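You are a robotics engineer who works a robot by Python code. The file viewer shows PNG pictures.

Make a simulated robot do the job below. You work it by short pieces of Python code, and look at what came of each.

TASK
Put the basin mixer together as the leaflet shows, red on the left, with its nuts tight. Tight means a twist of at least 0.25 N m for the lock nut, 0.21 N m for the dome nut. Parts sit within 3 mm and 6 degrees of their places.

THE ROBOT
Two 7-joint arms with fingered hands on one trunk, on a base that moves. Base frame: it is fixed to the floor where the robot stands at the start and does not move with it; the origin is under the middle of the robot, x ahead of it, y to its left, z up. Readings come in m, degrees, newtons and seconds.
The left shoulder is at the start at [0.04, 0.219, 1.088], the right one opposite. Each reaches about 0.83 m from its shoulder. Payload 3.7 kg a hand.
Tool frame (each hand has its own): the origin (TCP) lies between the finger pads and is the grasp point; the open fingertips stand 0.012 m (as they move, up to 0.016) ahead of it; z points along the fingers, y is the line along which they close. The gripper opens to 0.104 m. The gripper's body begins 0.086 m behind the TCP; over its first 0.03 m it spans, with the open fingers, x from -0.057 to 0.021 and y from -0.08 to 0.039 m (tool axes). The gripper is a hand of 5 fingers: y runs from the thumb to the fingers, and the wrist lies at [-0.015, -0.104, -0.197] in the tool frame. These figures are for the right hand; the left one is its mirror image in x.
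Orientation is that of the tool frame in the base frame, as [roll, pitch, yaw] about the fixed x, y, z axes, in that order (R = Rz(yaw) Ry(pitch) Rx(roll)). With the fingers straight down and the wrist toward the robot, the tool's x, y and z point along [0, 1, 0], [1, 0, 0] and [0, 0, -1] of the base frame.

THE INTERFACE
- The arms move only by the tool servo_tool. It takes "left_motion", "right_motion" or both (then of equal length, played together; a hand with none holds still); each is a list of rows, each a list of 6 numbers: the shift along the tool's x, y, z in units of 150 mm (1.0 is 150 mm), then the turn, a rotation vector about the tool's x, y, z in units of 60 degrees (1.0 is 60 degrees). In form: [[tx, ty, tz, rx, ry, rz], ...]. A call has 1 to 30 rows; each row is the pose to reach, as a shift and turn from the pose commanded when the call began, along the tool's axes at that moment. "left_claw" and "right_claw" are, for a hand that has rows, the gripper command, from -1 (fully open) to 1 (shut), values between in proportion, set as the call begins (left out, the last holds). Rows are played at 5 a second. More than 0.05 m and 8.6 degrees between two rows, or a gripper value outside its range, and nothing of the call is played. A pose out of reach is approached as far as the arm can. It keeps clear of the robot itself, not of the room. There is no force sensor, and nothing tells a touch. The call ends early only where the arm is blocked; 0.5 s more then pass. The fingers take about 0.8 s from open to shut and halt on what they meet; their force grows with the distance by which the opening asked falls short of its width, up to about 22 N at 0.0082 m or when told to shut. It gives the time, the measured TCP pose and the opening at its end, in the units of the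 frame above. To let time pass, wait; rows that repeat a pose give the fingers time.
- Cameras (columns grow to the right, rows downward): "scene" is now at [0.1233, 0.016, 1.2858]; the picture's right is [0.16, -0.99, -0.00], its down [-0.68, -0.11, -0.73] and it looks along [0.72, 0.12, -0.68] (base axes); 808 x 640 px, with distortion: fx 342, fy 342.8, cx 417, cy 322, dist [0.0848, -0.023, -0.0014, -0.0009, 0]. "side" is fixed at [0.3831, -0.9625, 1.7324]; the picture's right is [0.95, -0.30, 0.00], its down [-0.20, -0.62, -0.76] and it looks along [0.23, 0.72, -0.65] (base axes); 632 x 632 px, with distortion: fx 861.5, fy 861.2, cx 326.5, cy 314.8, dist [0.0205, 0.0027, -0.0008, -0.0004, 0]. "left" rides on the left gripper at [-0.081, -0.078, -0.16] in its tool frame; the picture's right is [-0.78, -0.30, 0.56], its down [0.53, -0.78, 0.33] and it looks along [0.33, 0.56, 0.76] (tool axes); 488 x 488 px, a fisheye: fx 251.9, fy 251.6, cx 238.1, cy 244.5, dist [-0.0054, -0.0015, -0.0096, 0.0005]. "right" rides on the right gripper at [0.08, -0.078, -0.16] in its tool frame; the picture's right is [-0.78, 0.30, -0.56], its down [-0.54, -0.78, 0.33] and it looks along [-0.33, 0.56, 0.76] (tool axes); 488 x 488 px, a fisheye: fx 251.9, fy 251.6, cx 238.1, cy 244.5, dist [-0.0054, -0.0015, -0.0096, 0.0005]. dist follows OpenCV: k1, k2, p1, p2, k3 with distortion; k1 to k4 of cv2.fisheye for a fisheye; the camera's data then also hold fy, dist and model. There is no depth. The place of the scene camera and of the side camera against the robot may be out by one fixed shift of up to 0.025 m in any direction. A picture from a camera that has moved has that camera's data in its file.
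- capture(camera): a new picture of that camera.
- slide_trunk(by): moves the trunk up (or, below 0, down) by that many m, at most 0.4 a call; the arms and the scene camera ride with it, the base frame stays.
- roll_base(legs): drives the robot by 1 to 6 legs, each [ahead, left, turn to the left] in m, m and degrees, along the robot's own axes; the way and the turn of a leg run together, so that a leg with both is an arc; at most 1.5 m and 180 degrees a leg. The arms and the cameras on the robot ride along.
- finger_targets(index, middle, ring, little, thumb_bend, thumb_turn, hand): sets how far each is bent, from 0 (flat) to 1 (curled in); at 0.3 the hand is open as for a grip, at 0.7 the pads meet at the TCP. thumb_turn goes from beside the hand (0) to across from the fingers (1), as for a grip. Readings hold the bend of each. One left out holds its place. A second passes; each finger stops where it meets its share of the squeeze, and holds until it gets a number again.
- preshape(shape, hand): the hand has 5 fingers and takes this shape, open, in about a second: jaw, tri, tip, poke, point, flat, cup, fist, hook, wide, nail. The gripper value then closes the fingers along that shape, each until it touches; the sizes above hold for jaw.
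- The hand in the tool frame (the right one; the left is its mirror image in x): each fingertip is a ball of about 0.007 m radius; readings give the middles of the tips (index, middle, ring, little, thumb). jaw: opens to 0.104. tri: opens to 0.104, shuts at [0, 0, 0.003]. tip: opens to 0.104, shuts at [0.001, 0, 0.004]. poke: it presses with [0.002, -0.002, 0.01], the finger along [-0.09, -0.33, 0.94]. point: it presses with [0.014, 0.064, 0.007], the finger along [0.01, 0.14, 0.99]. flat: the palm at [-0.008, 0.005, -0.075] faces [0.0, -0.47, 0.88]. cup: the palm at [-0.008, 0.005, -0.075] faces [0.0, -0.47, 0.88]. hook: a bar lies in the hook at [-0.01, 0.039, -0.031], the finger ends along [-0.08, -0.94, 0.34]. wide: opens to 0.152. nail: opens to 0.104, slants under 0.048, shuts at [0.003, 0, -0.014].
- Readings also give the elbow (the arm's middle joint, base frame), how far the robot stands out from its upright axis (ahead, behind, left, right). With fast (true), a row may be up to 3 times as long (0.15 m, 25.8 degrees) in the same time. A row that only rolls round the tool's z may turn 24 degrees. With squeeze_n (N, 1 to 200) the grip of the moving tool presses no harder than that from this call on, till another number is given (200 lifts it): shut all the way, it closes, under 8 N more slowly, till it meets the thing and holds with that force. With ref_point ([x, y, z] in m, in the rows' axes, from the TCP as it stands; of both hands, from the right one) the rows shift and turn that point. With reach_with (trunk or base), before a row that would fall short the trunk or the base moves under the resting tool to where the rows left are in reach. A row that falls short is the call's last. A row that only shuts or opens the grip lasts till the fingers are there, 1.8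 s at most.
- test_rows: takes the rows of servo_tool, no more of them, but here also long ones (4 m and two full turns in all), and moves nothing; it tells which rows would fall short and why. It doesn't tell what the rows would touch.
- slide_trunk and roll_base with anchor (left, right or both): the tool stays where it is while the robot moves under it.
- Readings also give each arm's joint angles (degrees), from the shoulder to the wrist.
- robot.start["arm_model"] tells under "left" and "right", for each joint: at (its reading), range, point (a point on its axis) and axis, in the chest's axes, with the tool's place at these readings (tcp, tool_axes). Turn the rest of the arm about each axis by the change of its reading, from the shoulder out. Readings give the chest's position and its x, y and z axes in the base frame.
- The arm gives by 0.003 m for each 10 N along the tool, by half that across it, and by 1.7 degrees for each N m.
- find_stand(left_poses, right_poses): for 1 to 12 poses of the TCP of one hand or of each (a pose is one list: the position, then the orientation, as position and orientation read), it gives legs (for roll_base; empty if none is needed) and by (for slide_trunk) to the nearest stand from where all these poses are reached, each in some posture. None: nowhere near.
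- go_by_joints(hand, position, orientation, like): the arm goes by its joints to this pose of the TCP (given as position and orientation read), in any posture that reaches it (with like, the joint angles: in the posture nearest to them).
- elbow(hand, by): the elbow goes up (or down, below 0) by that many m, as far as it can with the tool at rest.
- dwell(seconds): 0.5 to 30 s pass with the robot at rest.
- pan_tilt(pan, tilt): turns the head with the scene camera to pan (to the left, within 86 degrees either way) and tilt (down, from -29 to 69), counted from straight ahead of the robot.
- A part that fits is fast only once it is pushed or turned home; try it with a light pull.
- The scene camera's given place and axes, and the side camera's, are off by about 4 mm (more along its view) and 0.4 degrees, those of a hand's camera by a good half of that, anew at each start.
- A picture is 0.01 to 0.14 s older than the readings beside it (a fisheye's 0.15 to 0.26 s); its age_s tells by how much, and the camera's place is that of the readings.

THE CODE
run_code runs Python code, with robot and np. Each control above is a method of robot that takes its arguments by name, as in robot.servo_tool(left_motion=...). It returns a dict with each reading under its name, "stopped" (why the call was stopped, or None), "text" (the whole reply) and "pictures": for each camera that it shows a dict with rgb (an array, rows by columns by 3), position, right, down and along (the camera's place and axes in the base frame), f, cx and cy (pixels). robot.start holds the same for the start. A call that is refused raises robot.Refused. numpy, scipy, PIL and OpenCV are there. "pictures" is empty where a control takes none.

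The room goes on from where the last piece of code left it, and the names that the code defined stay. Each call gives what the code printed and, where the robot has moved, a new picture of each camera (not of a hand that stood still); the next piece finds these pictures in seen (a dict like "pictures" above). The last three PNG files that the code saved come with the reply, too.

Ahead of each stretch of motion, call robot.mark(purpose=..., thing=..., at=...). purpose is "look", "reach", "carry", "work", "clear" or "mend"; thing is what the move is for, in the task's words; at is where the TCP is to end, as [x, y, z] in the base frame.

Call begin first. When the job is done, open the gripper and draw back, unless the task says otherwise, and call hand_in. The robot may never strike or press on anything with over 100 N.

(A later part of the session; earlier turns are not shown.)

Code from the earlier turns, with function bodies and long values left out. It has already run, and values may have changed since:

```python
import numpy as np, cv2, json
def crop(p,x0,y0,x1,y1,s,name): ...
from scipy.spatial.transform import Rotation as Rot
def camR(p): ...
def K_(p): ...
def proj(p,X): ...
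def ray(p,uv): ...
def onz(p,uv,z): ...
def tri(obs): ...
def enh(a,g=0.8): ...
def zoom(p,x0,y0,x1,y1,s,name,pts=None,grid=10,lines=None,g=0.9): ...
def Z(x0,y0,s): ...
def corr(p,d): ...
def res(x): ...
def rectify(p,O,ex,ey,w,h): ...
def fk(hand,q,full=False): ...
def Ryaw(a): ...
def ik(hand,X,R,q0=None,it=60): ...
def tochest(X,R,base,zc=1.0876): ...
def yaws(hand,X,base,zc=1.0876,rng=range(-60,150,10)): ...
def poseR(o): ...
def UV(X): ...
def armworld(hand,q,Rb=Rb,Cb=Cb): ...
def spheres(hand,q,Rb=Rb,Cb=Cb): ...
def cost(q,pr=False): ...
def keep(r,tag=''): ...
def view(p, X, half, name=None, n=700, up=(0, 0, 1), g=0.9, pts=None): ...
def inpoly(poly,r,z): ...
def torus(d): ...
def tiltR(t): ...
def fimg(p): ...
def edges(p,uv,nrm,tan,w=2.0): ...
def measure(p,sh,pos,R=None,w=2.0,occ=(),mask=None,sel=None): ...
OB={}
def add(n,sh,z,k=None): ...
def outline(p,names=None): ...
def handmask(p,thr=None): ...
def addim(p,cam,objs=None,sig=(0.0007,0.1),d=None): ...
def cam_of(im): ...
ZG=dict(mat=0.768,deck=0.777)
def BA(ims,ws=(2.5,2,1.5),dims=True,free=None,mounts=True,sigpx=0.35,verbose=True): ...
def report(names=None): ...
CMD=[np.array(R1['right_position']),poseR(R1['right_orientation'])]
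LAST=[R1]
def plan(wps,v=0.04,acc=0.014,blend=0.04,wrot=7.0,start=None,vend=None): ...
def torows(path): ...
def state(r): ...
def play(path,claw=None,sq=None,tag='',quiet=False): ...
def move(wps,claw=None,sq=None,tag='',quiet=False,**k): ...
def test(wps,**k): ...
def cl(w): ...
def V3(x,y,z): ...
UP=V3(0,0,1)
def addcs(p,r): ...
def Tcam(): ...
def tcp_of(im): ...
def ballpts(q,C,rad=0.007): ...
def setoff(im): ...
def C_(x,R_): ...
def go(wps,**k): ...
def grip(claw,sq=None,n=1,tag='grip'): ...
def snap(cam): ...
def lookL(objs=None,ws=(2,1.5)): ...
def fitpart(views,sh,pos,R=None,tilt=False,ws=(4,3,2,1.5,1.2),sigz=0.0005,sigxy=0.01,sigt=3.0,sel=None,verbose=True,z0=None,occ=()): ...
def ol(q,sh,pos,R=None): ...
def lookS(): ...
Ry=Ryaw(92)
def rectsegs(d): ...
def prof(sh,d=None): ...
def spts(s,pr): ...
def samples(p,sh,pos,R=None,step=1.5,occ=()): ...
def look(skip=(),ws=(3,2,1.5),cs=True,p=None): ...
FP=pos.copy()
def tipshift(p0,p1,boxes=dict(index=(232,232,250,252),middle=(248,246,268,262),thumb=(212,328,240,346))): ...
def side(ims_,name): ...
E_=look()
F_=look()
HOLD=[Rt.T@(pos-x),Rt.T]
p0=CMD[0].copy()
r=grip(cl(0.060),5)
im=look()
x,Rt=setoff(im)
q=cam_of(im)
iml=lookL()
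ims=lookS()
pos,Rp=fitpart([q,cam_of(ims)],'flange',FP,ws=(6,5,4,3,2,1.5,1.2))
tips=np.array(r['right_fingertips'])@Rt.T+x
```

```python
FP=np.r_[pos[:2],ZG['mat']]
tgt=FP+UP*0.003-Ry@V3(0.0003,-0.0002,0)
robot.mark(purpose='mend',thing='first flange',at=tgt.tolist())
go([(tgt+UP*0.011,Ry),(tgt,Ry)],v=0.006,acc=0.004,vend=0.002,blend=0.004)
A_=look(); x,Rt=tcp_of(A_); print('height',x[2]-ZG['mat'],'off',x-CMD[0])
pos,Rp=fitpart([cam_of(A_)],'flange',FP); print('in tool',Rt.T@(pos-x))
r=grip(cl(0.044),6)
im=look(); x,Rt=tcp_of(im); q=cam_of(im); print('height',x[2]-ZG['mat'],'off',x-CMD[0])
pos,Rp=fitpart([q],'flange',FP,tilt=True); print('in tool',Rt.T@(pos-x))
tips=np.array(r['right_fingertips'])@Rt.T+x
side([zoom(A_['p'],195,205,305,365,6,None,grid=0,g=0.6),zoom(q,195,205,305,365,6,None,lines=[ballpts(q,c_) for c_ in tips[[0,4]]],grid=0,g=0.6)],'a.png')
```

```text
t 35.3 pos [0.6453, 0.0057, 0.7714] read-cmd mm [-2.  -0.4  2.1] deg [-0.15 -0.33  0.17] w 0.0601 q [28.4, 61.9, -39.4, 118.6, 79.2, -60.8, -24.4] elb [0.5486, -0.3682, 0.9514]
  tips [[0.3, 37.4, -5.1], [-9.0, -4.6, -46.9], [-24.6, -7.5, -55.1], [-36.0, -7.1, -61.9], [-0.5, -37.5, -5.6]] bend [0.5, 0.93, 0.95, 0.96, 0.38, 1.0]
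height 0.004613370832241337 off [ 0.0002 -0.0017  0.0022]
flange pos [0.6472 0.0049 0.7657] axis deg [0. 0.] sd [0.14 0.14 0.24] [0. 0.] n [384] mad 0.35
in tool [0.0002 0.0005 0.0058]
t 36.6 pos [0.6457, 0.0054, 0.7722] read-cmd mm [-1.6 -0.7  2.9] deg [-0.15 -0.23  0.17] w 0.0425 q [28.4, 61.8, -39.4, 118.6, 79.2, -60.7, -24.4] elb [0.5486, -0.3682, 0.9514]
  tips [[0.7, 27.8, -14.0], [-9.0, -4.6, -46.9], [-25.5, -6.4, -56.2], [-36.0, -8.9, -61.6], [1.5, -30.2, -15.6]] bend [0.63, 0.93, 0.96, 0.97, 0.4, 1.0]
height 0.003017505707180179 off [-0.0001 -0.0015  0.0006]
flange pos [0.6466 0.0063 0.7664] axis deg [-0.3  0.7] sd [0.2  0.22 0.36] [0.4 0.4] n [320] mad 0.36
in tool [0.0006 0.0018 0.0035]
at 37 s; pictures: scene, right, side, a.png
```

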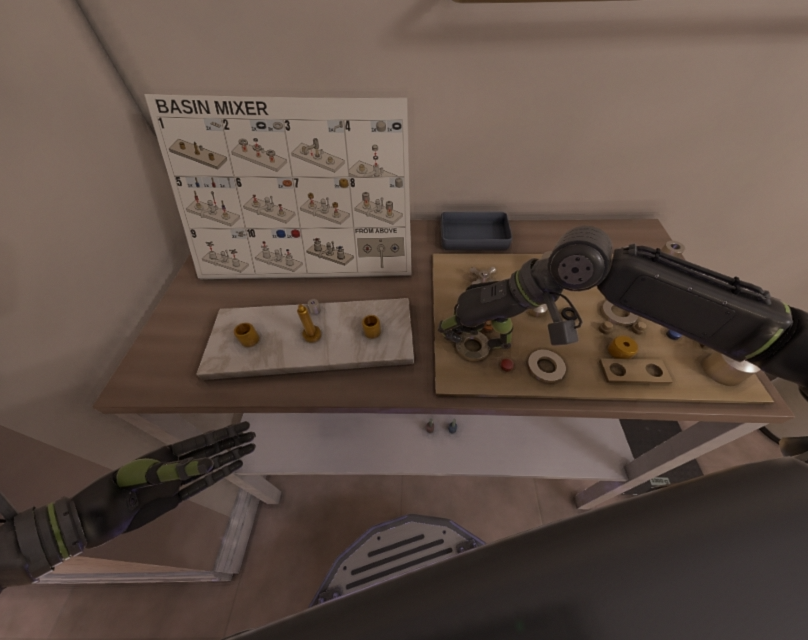

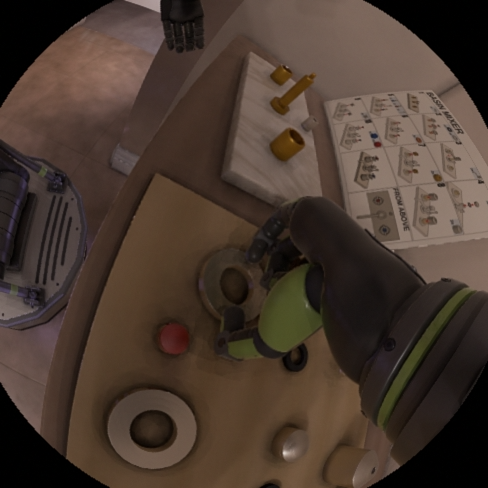

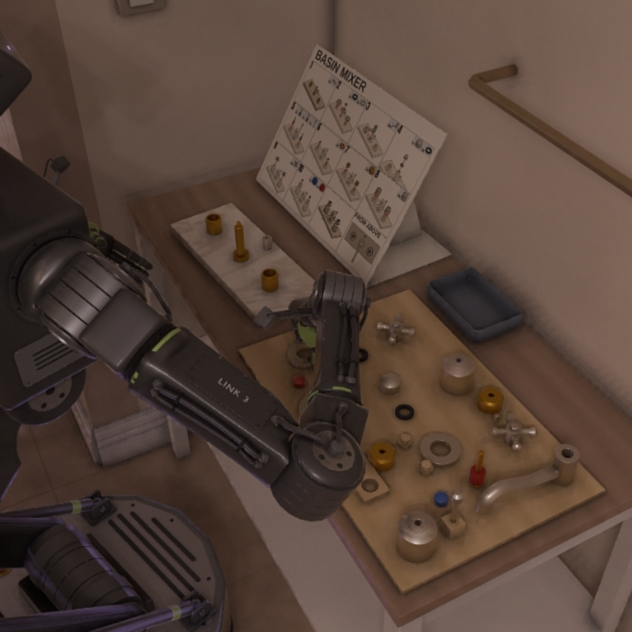

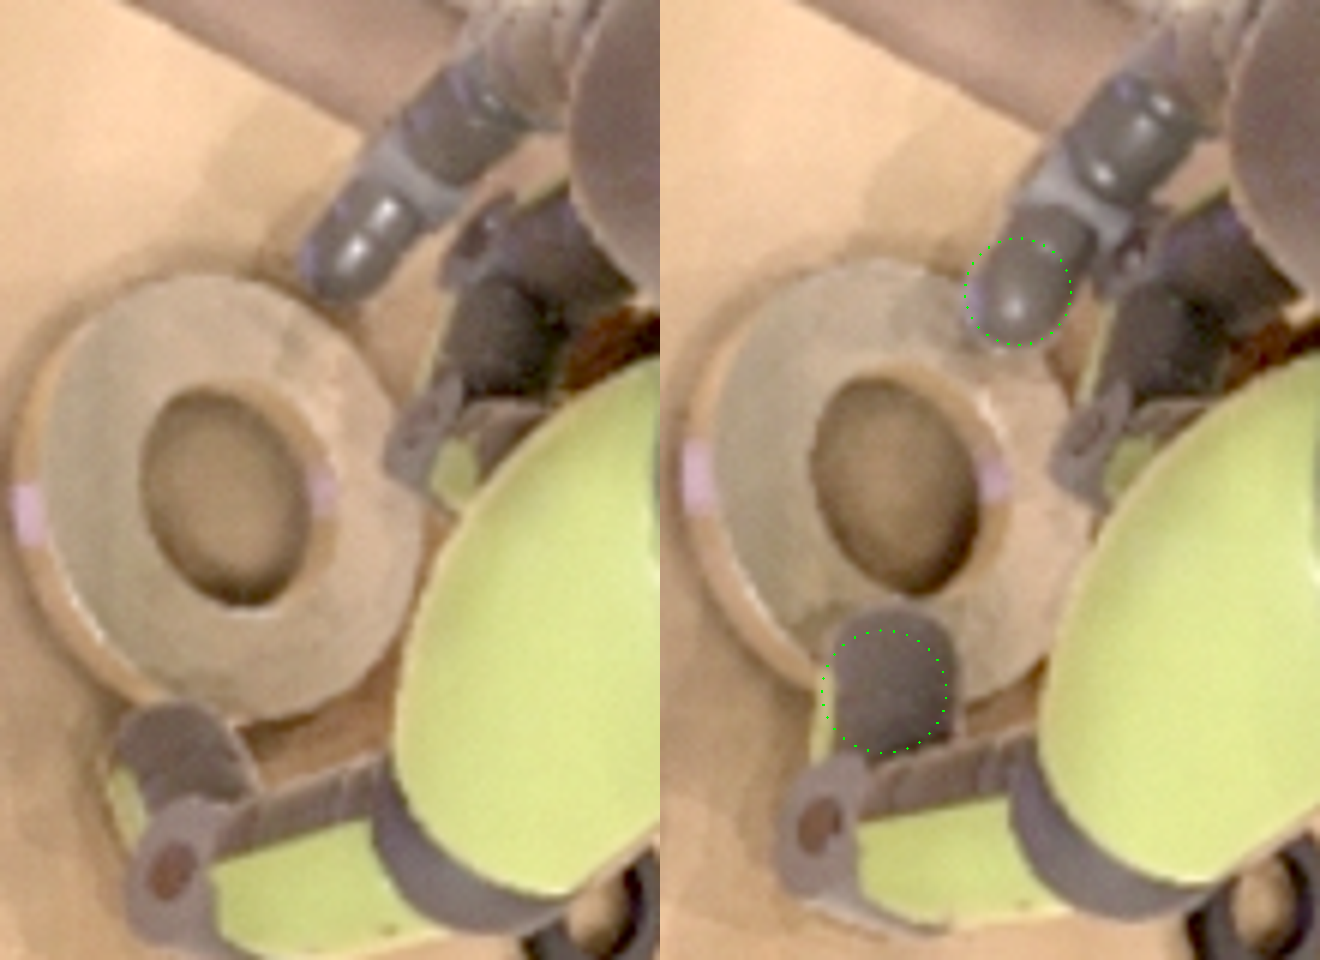

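```python
p0=CMD[0].copy()+Ry@V3(0.0002,0.0005,0)
r=play([(p0+UP*0.001,CMD[1]),(p0+UP*0.001,CMD[1]),(p0-UP*0.001,CMD[1]),(p0-UP*0.0025,CMD[1]),(p0-UP*0.0035,CMD[1])],claw=cl(0.0595))
A_=look(); x,Rt=tcp_of(A_); print('height',x[2]-ZG['mat'],'off',x-CMD[0])
pos,Rp=fitpart([cam_of(A_)],'flange',FP); print('in tool',Rt.T@(pos-x))
r=grip(cl(0.047),6)
im=look(); x,Rt=tcp_of(im); q=cam_of(im); print('height',x[2]-ZG['mat'],'off',x-CMD[0])
pos,Rp=fitpart([q],'flange',FP,tilt=True,sigz=0.002); print('in tool',Rt.T@(pos-x))
tips=np.array(r['right_fingertips'])@Rt.T+x
side([zoom(A_['p'],195,205,305,365,6,None,grid=0,g=0.6),zoom(q,195,205,305,365,6,None,lines=[ballpts(q,c_) for c_ in tips[[0,4]]],grid=0,g=0.6)],'a.png')
```

```text
t 37.8 pos [0.6454, 0.0055, 0.7718] read-cmd mm [-1.7 -1.1  6. ] deg [-0.25 -0.43 -0.03] w 0.0594 q [28.4, 61.7, -39.5, 118.6, 78.8, -60.8, -24.2] elb [0.5494, -0.367, 0.9517]
  tips [[0.1, 36.5, -5.9], [-9.0, -4.6, -46.9], [-25.1, -6.3, -55.3], [-36.0, -8.9, -61.6], [-0.3, -38.5, -5.9]] bend [0.51, 0.93, 0.95, 0.96, 0.38, 1.0]
height 0.002855266275620827 off [-0.0001 -0.0017  0.0039]
flange pos [0.6468 0.0068 0.7659] axis deg [0. 0.] sd [0.14 0.14 0.26] [0. 0.] n [380] mad 0.36
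in tool [0.0001 0.002  0.0038]
t 38.5 pos [0.645, 0.0057, 0.7686] read-cmd mm [-2.1 -0.9  2.8] deg [ 0.04 -0.13  0.07] w 0.054 q [28.1, 61.6, -39.6, 118.4, 78.8, -60.4, -24.5] elb [0.5513, -0.3704, 0.9491]
  tips [[0.6, 33.1, -9.3], [-8.6, -4.8, -48.0], [-24.6, -6.4, -55.8], [-35.1, -8.2, -63.3], [-0.1, -34.2, -11.2]] bend [0.56, 0.93, 0.95, 0.97, 0.38, 1.0]
height -0.0009634373547950936 off [-0.0003 -0.0018  0.0001]
flange pos [0.6475 0.007  0.7644] axis deg [-1.  -0.2] sd [0.26 0.27 0.48] [0.4 0.5] n [319] mad 0.36
in tool [-0.0007  0.0022  0.0015]
at 39 s; pictures: scene, right, side, a.png
```

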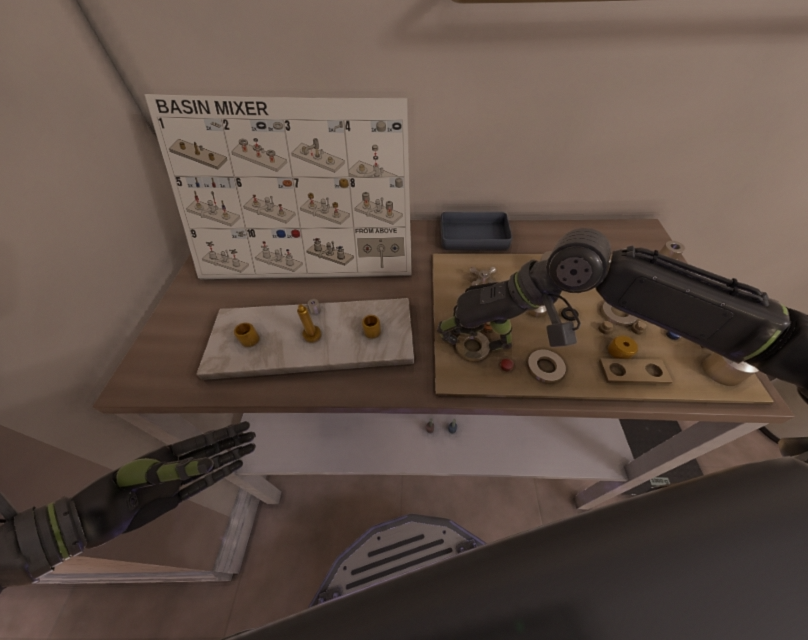

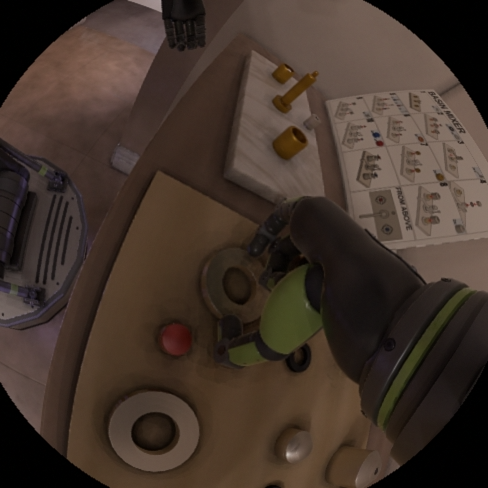

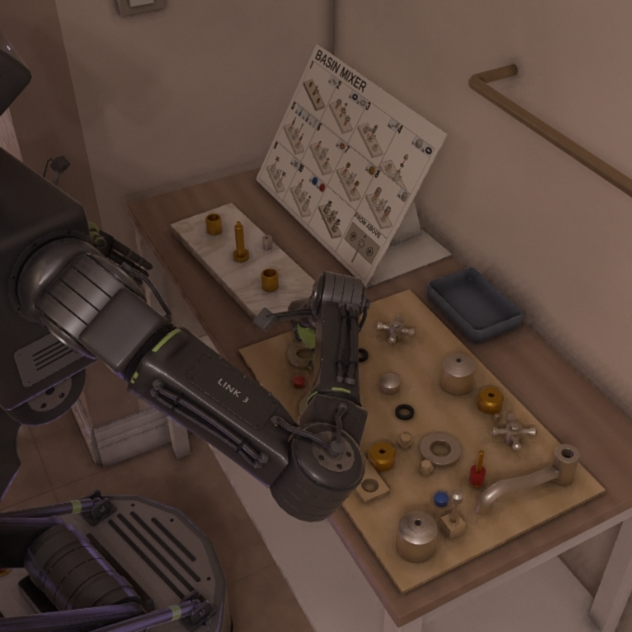

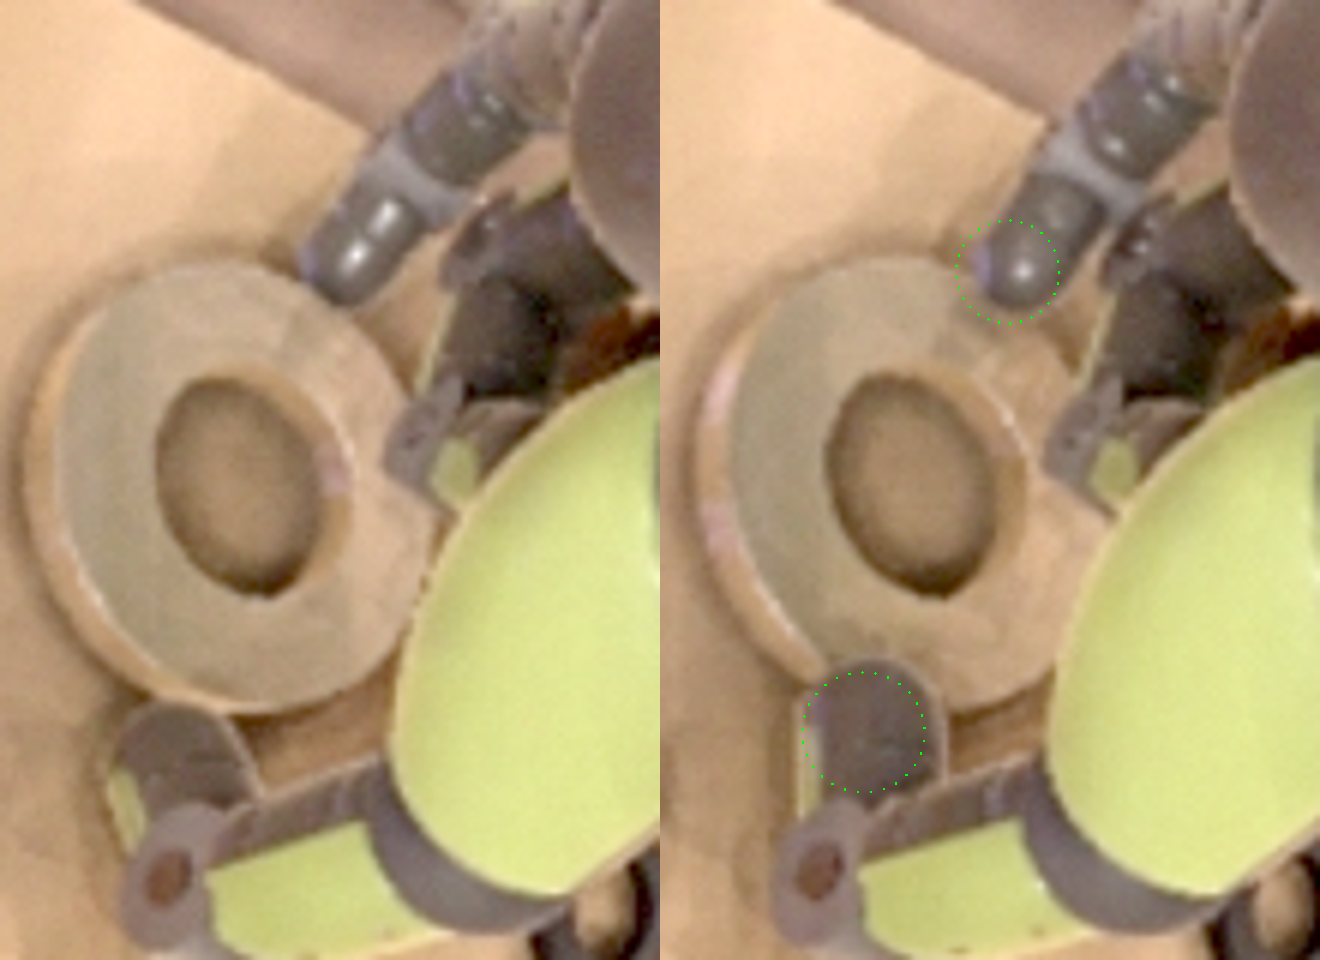

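```python
HOLD=[Rt.T@(pos-x),Rt.T]
robot.mark(purpose='carry',thing='first flange',at=(OB['vL']['pos']+UP*0.003).tolist())
r=move([(CMD[0]+UP*0.02,CMD[1])],v=0.007,acc=0.002,vend=0.007)
im=look(); x,Rt=setoff(im); q=cam_of(im); iml=lookL(); ims=lookS()
pos,Rp=fitpart([q,cam_of(ims)],'flange',x+Rt@HOLD[0],tilt=True,sigz=0.003); print('in tool',Rt.T@(pos-x))
side([zoom(q,185,205,310,365,6,None,lines=[ol(q,'flange',pos,Rp)],grid=0,g=0.6),view(cam_of(iml),pos,0.06,None,700,g=0.6)],'a.png')
```

```text
t 40.0 pos [0.6463, 0.0064, 0.7877] read-cmd mm [-0.8 -0.2  1.9] deg [-0.06 -0.13  0.07] w 0.0446 q [30.2, 62.2, -38.6, 119.7, 80.4, -62.7, -23.0] elb [0.5519, -0.3669, 0.9591]
  tips [[1.0, 27.7, -12.3], [-9.1, -2.8, -56.3], [-24.6, -6.3, -62.2], [-36.6, -6.4, -68.0], [-0.5, -29.6, -13.0]] bend [0.62, 0.99, 1.0, 1.0, 0.39, 1.0]
vision tcp [0.6468 0.0055 0.7858] off mm [-0.3 -1.1 -0.1] deg [-0.16 -0.22  0.14]
flange pos [0.6493 0.0075 0.7799] axis deg [-9.3 -1.7] sd [0.23 0.24 0.44] [1. 1.] n [178, 117] mad 0.53
in tool [-0.0026  0.0019  0.0059]
at 40 s; pictures: scene, right, side, a.png
```

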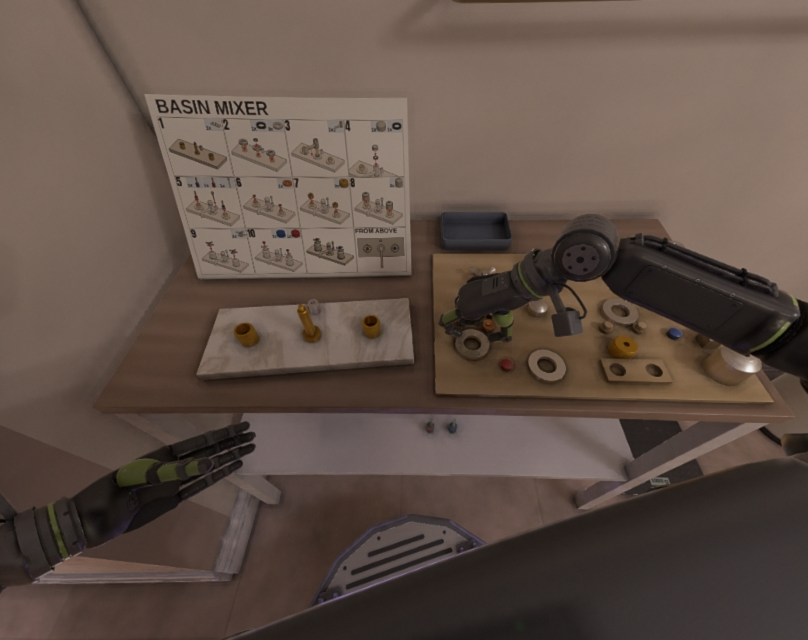

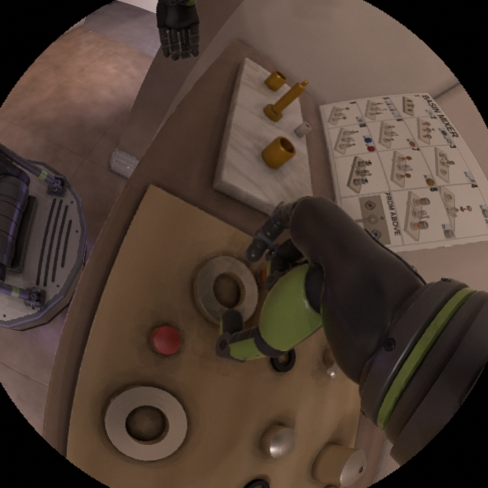

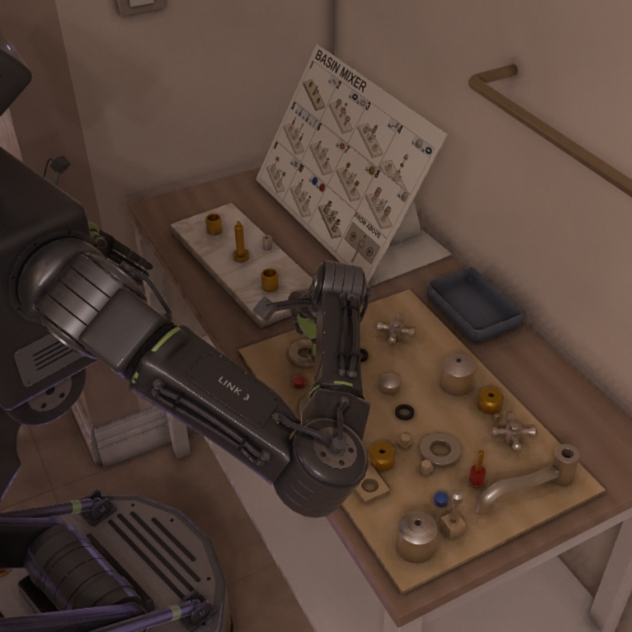

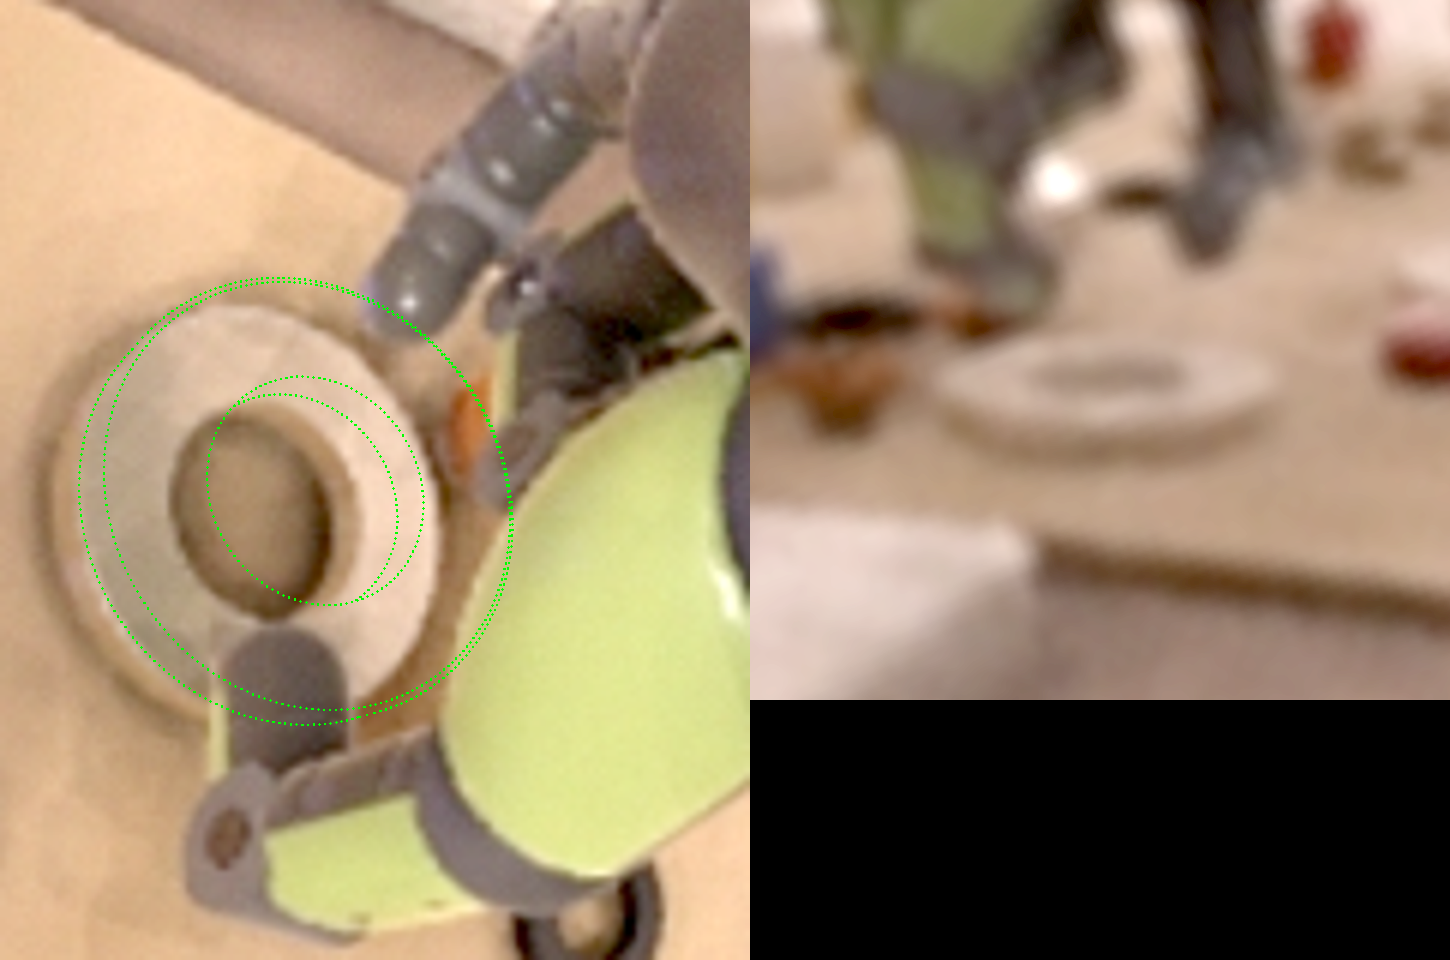

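```python
pos,Rp=fitpart([q,cam_of(ims)],'flange',FP,ws=(5,4,3,2,1.5,1.2)); FP=np.r_[pos[:2],ZG['mat']]
def Rx(a): return Rot.from_euler('x',a,degrees=True).as_matrix()
def Ryy(a): return Rot.from_euler('y',a,degrees=True).as_matrix()
Rg=Ry@Rx(-1.3); print('thumb z - finger z',(Rg@V3(0,-.034,0))[2]-(Rg@V3(0,.034,0))[2])
robot.mark(purpose='mend',thing='first flange',at=(FP+UP*0.012).tolist())
go([(FP+UP*0.032,Rg)],v=0.008,acc=0.006,quiet=True)
r=keep(robot.preshape(shape='tri',hand='right'))
go([(FP+UP*0.02-Rg@V3(0,0.0003,0),Rg)],claw=cl(0.0555),sq=14,v=0.005,acc=0.003)
A_=look(); x,Rt=setoff(A_); pos,Rp=fitpart([cam_of(A_)],'flange',FP); print('in tool',Rt.T@(pos-x))
tgt=np.r_[pos[:2],ZG['mat']+0.009]-Rg@V3(0.0001,0.0003,0)
go([(tgt,Rg)],v=0.003,acc=0.002,vend=0.002)
B_=look(); x,Rt=tcp_of(B_); print('height',x[2]-ZG['mat'],'off',x-CMD[0],Rot.from_matrix(Rt@CMD[1].T).as_rotvec(degrees=True),tipshift(A_['p'],B_['p']))
pos,Rp=fitpart([cam_of(B_)],'flange',FP); print('in tool',Rt.T@(pos-x))
side([zoom(m['p'],190,205,300,365,6,None,grid=0,g=0.6) for m in(A_,B_)],'a.png')
```

```text
flange pos [0.6489 0.0073 0.7668] axis deg [-0.  0.] sd [0.13 0.13 0.21] [0. 0.] n [330, 174] mad 0.29
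thumb z - finger z -0.0015427386829491407
t 43.3 pos [0.6477, 0.0073, 0.79] read-cmd mm [-1.5 -0.8  3.1] deg [-0.06 -0.12 -0.17] w 0.0529 q [29.2, 62.7, -37.8, 119.3, 81.9, -61.2, -24.3] elb [0.5485, -0.3697, 0.9587]
  tips [[9.2, 34.5, 3.7], [-8.7, 33.4, 3.9], [-25.0, -6.9, -55.9], [-35.6, -7.8, -61.7], [-0.1, -32.8, 3.5]] bend [0.49, 0.49, 0.95, 0.97, 0.49, 1.0]
vision tcp [0.6485 0.0059 0.788 ] off mm [-0.7 -2.2  1.1] deg [-0.02  0.01 -0.02]
flange pos [0.6493 0.0079 0.7661] axis deg [0. 0.] sd [0.16 0.18 0.29] [0. 0.] n [366] mad 0.27
in tool [-0.001   0.0014  0.0219]
t 44.7 pos [0.6485, 0.0101, 0.7813] read-cmd mm [-1.6  0.3  6.5] deg [-0.03  0.21 -0.32] w 0.0557 q [28.8, 61.8, -38.5, 118.5, 80.7, -60.7, -24.7] elb [0.5504, -0.3687, 0.952]
  tips [[8.5, 35.6, 3.6], [-8.7, 33.4, 3.9], [-24.3, -6.9, -54.8], [-35.7, -7.4, -61.0], [-0.1, -36.7, 2.7]] bend [0.48, 0.49, 0.95, 0.96, 0.48, 1.0]
height 0.012416474290384172 off [-0.001  -0.002   0.0045] [ 0.0992  0.2143 -0.1884] {'index': array([ 0.03, -0.  ]), 'middle': array([-0.18,  0.91]), 'thumb': array([-0.44,  1.51])}
flange pos [0.6493 0.0087 0.7662] axis deg [0. 0.] sd [0.18 0.18 0.32] [0. 0.] n [257] mad 0.29
in tool [-0.0002  0.0006  0.0131]
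at 45 s; pictures: scene, right, side, a.png
```

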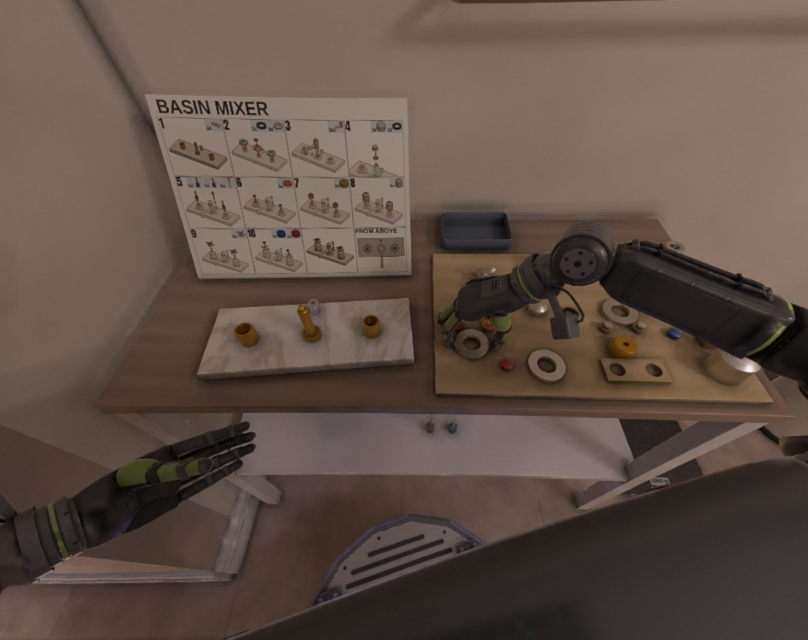

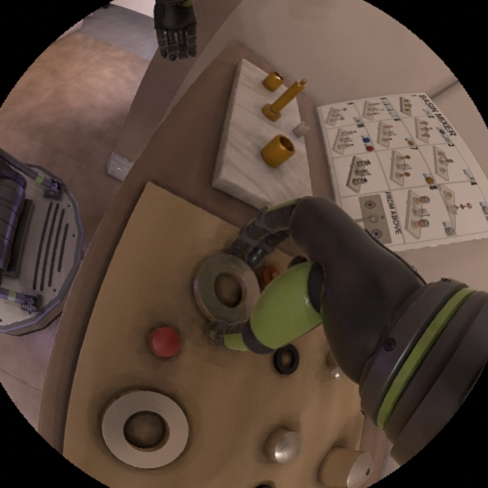

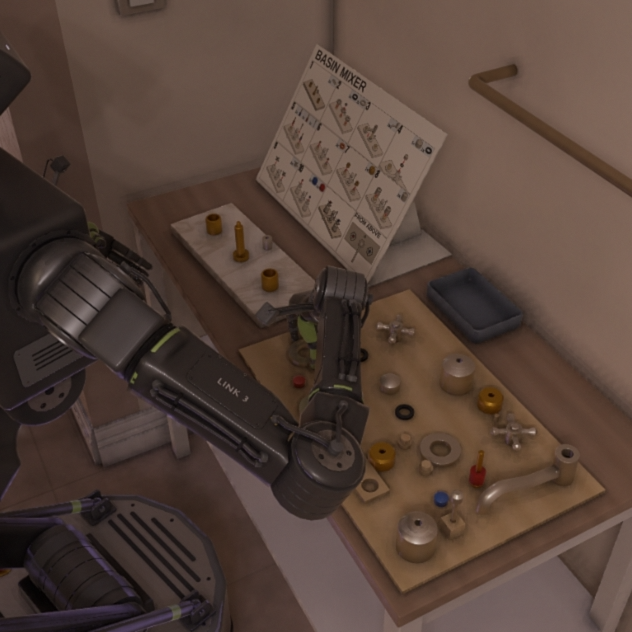

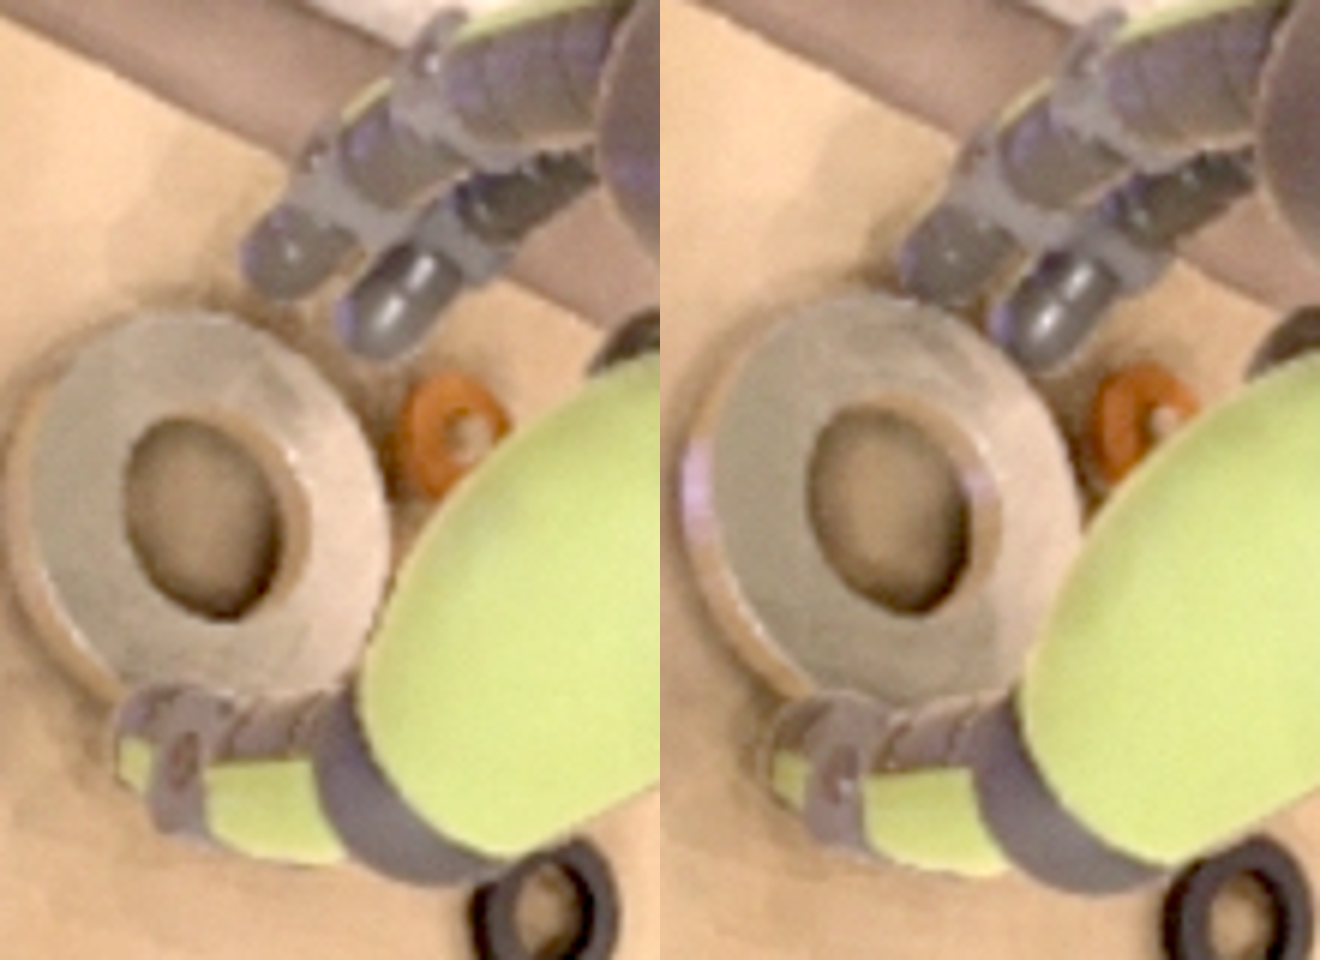

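```python
r=grip(cl(0.044),14)
p0=CMD[0].copy()
r=play([(p0+UP*d,CMD[1]) for d in(0.001,0.002,0.0028,0.0033,0.0035,0.0035)])
A_=look(); x,Rt=tcp_of(A_); print('height',x[2]-ZG['mat'],'off',x-CMD[0],Rot.from_matrix(Rt@CMD[1].T).as_rotvec(degrees=True))
pos,Rp=fitpart([cam_of(A_)],'flange',pos,tilt=True); print('in tool',Rt.T@(pos-x)); HOLD=[Rt.T@(pos-x),Rt.T]
r=move([(CMD[0]+UP*0.006,CMD[1])],v=0.002,acc=0.001,vend=0.002)
im=look(); x,Rt=tcp_of(im); q=cam_of(im); iml=lookL(); ims=lookS(); print('height',x[2]-ZG['mat'])
pos,Rp=fitpart([q,cam_of(ims)],'flange',x+Rt@HOLD[0],tilt=True,sigz=0.003); print('in tool',Rt.T@(pos-x))
side([zoom(A_['p'],190,205,300,365,5,None,grid=0,g=0.6),zoom(q,190,205,300,365,5,None,lines=[ol(q,'flange',pos,Rp)],grid=0,g=0.6),view(cam_of(iml),pos,0.05,None,500,g=0.6)],'a.png')
```

```text
t 45.8 pos [0.6473, 0.0089, 0.7807] read-cmd mm [-2.8 -0.9  5.9] deg [-0.22  0.11 -0.32] w 0.0489 q [28.9, 61.8, -38.6, 118.5, 80.6, -60.9, -24.6] elb [0.5504, -0.3687, 0.952]
  tips [[8.3, 31.4, 3.9], [-9.4, 29.5, 2.9], [-25.1, -6.6, -59.8], [-35.8, -6.8, -66.1], [-0.2, -35.1, 3.5]] bend [0.52, 0.53, 0.98, 0.99, 0.51, 1.0]
t 47.2 pos [0.6474, 0.0091, 0.7807] read-cmd mm [-2.7 -0.7  2.4] deg [-0.03  0.31 -0.32] w 0.0484 q [28.9, 61.7, -38.5, 118.5, 80.7, -60.7, -24.6] elb [0.5532, -0.3688, 0.9526]
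  tips [[8.3, 31.4, 3.9], [-9.4, 29.5, 2.9], [-24.9, -4.3, -65.3], [-37.3, -4.6, -70.6], [-0.2, -35.1, 3.5]] bend [0.52, 0.53, 1.0, 1.0, 0.51, 1.0]
height 0.012219440408756221 off [-0.0011 -0.0019  0.0008] [-0.0196  0.2347 -0.1907]
flange pos [0.6494 0.008  0.766 ] axis deg [0.6 0.1] sd [0.25 0.25 0.46] [0.6 0.7] n [195] mad 0.22
in tool [-0.0004 -0.0003  0.0131]
t 48.7 pos [0.6481, 0.0097, 0.7867] read-cmd mm [-2.  -0.1  2.4] deg [ 0.27  0.22 -0.32] w 0.0461 q [29.3, 62.0, -38.2, 118.8, 81.3, -61.1, -24.4] elb [0.5509, -0.3673, 0.9537]
  tips [[8.7, 28.7, 3.5], [-8.5, 30.5, 4.7], [-24.9, -4.3, -65.3], [-37.3, -5.1, -70.3], [-0.3, -31.6, 3.6]] bend [0.54, 0.52, 1.0, 1.0, 0.5, 1.0]
height 0.017356792390485487
flange pos [0.648  0.0114 0.7695] axis deg [1.8 5.3] sd [0.18 0.18 0.34] [0.4 0.4] n [310, 133] mad 0.29
in tool [0.0013 0.0025 0.0149]
at 49 s; pictures: scene, right, side, a.png
```

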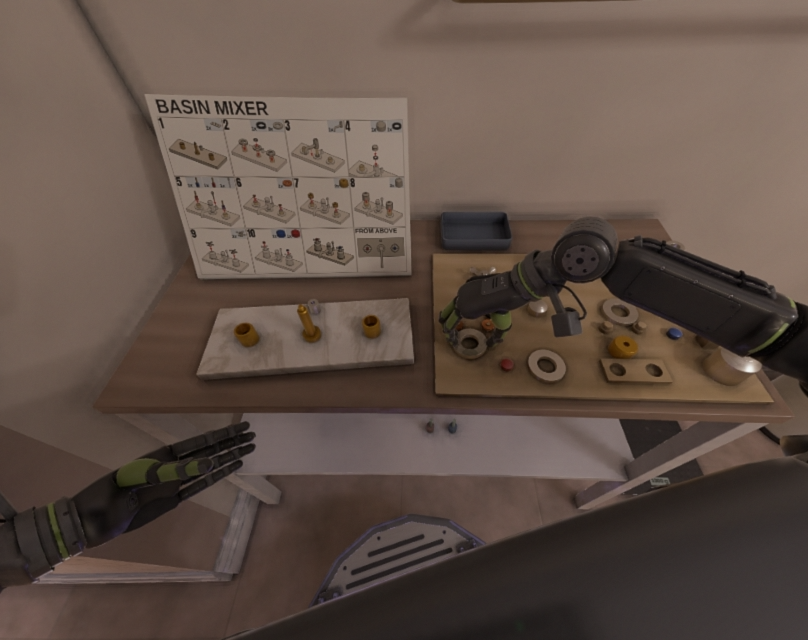

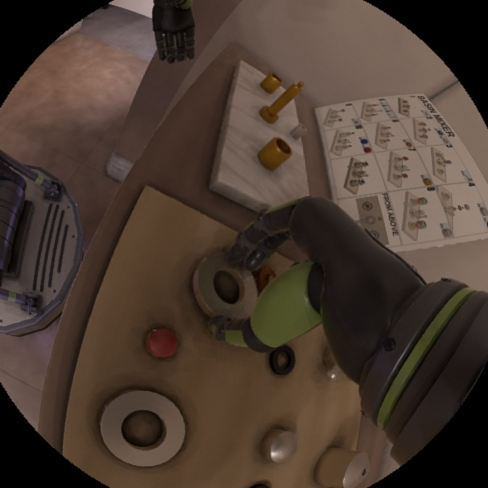

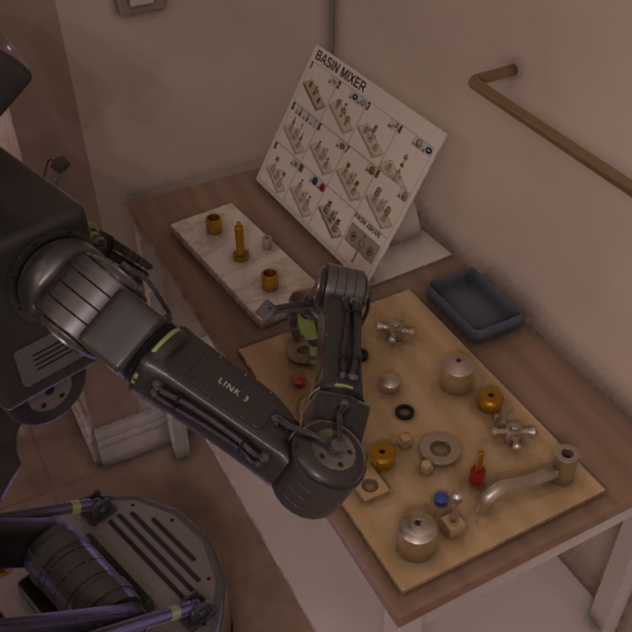

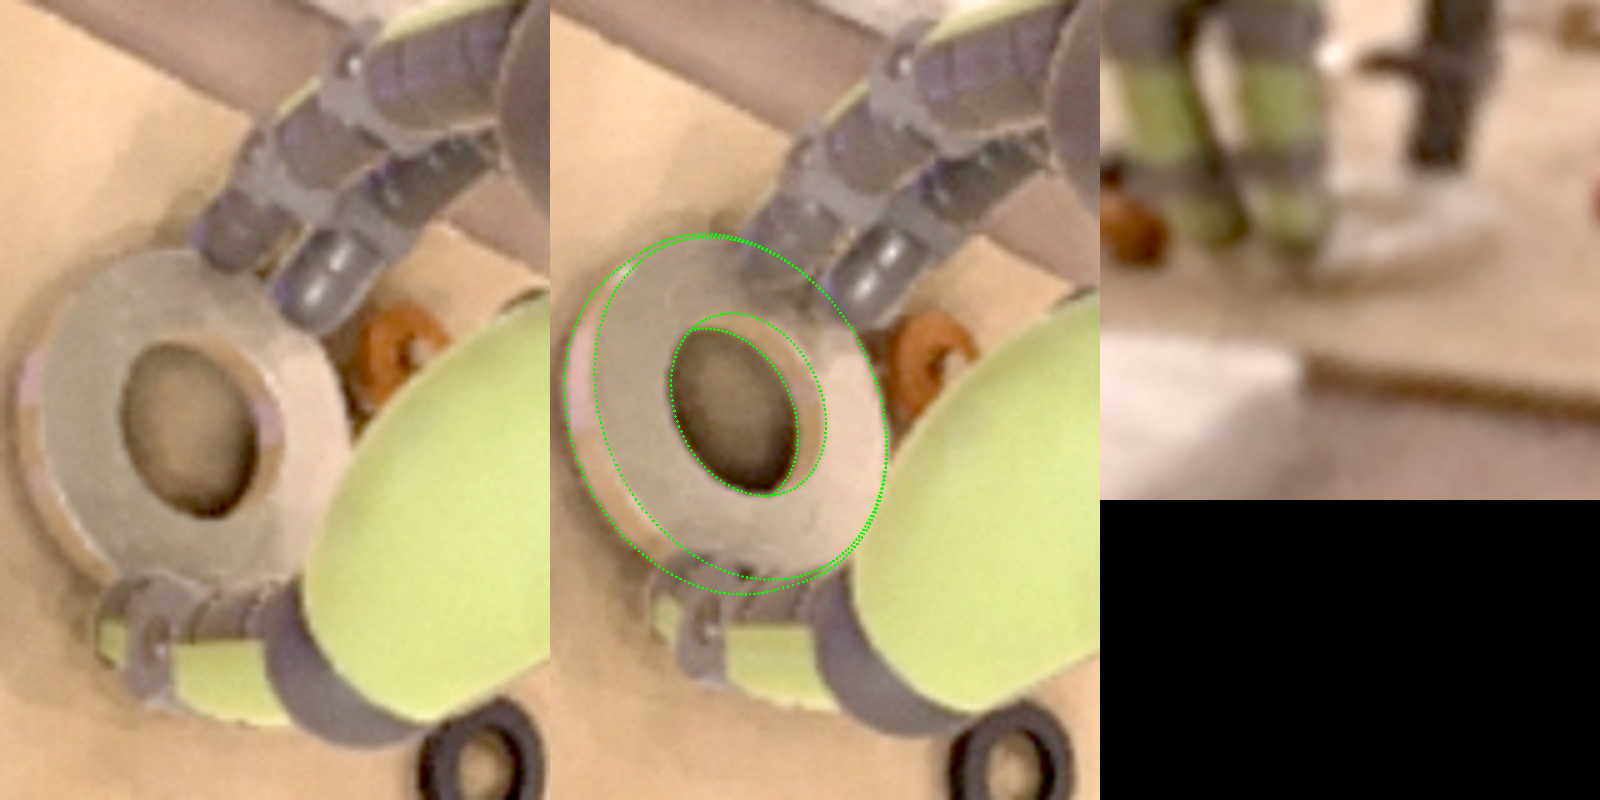

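```python
robot.mark(purpose='mend',thing='first flange',at=(FP+UP*0.011).tolist())
Rg=Ry@Rx(-0.4)
move([(CMD[0]-UP*0.002,CMD[1])],v=0.002,acc=0.002,quiet=True)
FP=np.r_[pos[:2],ZG['mat']]
go([(FP+UP*0.0165-Rg@V3(0,0.001,0),Rg)],claw=cl(0.060),v=0.001,acc=0.001)
A_=look(); x,Rt=setoff(A_); pos,Rp=fitpart([cam_of(A_)],'flange',FP); print('in tool',Rt.T@(pos-x))
tgt=np.r_[pos[:2],ZG['mat']+0.007]+Rg@V3(0.0,0.0004,0)
go([(tgt,Rg)],v=0.003,acc=0.002,vend=0.002)
B_=look(); x,Rt=tcp_of(B_); print('height',x[2]-ZG['mat'],'off',x-CMD[0],Rot.from_matrix(Rt@Ry.T).as_rotvec(degrees=True))
pos,Rp=fitpart([cam_of(B_)],'flange',FP); print('in tool',Rt.T@(pos-x))
r=grip(cl(0.044),14)
C2=look(); x,Rt=tcp_of(C2); print('height',x[2]-ZG['mat'],'off',x-CMD[0],Rot.from_matrix(Rt@Ry.T).as_rotvec(degrees=True))
pos,Rp=fitpart([cam_of(C2)],'flange',FP); print('in tool',Rt.T@(pos-x))
side([zoom(m['p'],190,205,300,365,6,None,grid=0,g=0.6) for m in(B_,C2)],'a.png')
```

```text
t 51.1 pos [0.6478, 0.0114, 0.7838] read-cmd mm [-1.  -1.2  1.5] deg [-0.02 -0.09 -0.22] w 0.0598 q [30.2, 61.0, -39.0, 118.8, 79.6, -62.5, -23.2] elb [0.5555, -0.3623, 0.9513]
  tips [[9.6, 36.5, 4.5], [-8.4, 38.1, 3.4], [-25.6, -6.8, -55.1], [-36.3, -7.7, -63.0], [-0.4, -37.9, 3.0]] bend [0.47, 0.47, 0.95, 0.96, 0.47, 1.0]
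vision tcp [0.6492 0.0106 0.7824] off mm [ 0.4 -2.   0.1] deg [-0.06 -0.02 -0.19]
flange pos [0.649  0.0117 0.7661] axis deg [0. 0.] sd [0.16 0.16 0.28] [0. 0.] n [378] mad 0.3
in tool [0.0001 0.001  0.0163]
t 52.6 pos [0.6466, 0.0143, 0.7804] read-cmd mm [-2.   0.2  6.6] deg [-0.05 -0.32  0.21] w 0.0601 q [30.1, 60.3, -39.5, 118.5, 78.9, -62.4, -23.6] elb [0.554, -0.3628, 0.949]
  tips [[9.6, 36.5, 4.5], [-7.1, 36.5, 4.3], [-25.6, -6.8, -55.1], [-36.3, -7.7, -63.0], [-0.5, -38.9, 3.4]] bend [0.47, 0.47, 0.95, 0.96, 0.47, 0.99]
height 0.011340482639514038 off [-0.0008 -0.0011  0.0045] [ 0.2954 -0.3109  0.3588]
flange pos [0.6491 0.0117 0.7661] axis deg [0. 0.] sd [0.15 0.17 0.29] [0. 0.] n [331] mad 0.32
in tool [-0.0012 -0.0014  0.0121]
t 53.3 pos [0.6465, 0.0145, 0.7804] read-cmd mm [-2.1  0.4  6.6] deg [-0.05 -0.32  0.21] w 0.0538 q [30.1, 60.3, -39.5, 118.5, 79.0, -62.4, -23.8] elb [0.554, -0.3628, 0.949]
  tips [[8.8, 32.4, 3.9], [-8.0, 31.0, 4.3], [-25.6, -6.8, -55.1], [-36.3, -7.7, -63.0], [0.0, -37.9, 3.5]] bend [0.51, 0.52, 0.95, 0.96, 0.48, 1.0]
height 0.011352109769118046 off [-0.0009 -0.0011  0.0045] [ 0.2623 -0.2599  0.3981]
flange pos [0.6492 0.0118 0.7661] axis deg [0. 0.] sd [0.16 0.17 0.31] [0. 0.] n [281] mad 0.34
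in tool [-0.0013 -0.0013  0.0122]
at 53 s; pictures: scene, right, side, a.png
```

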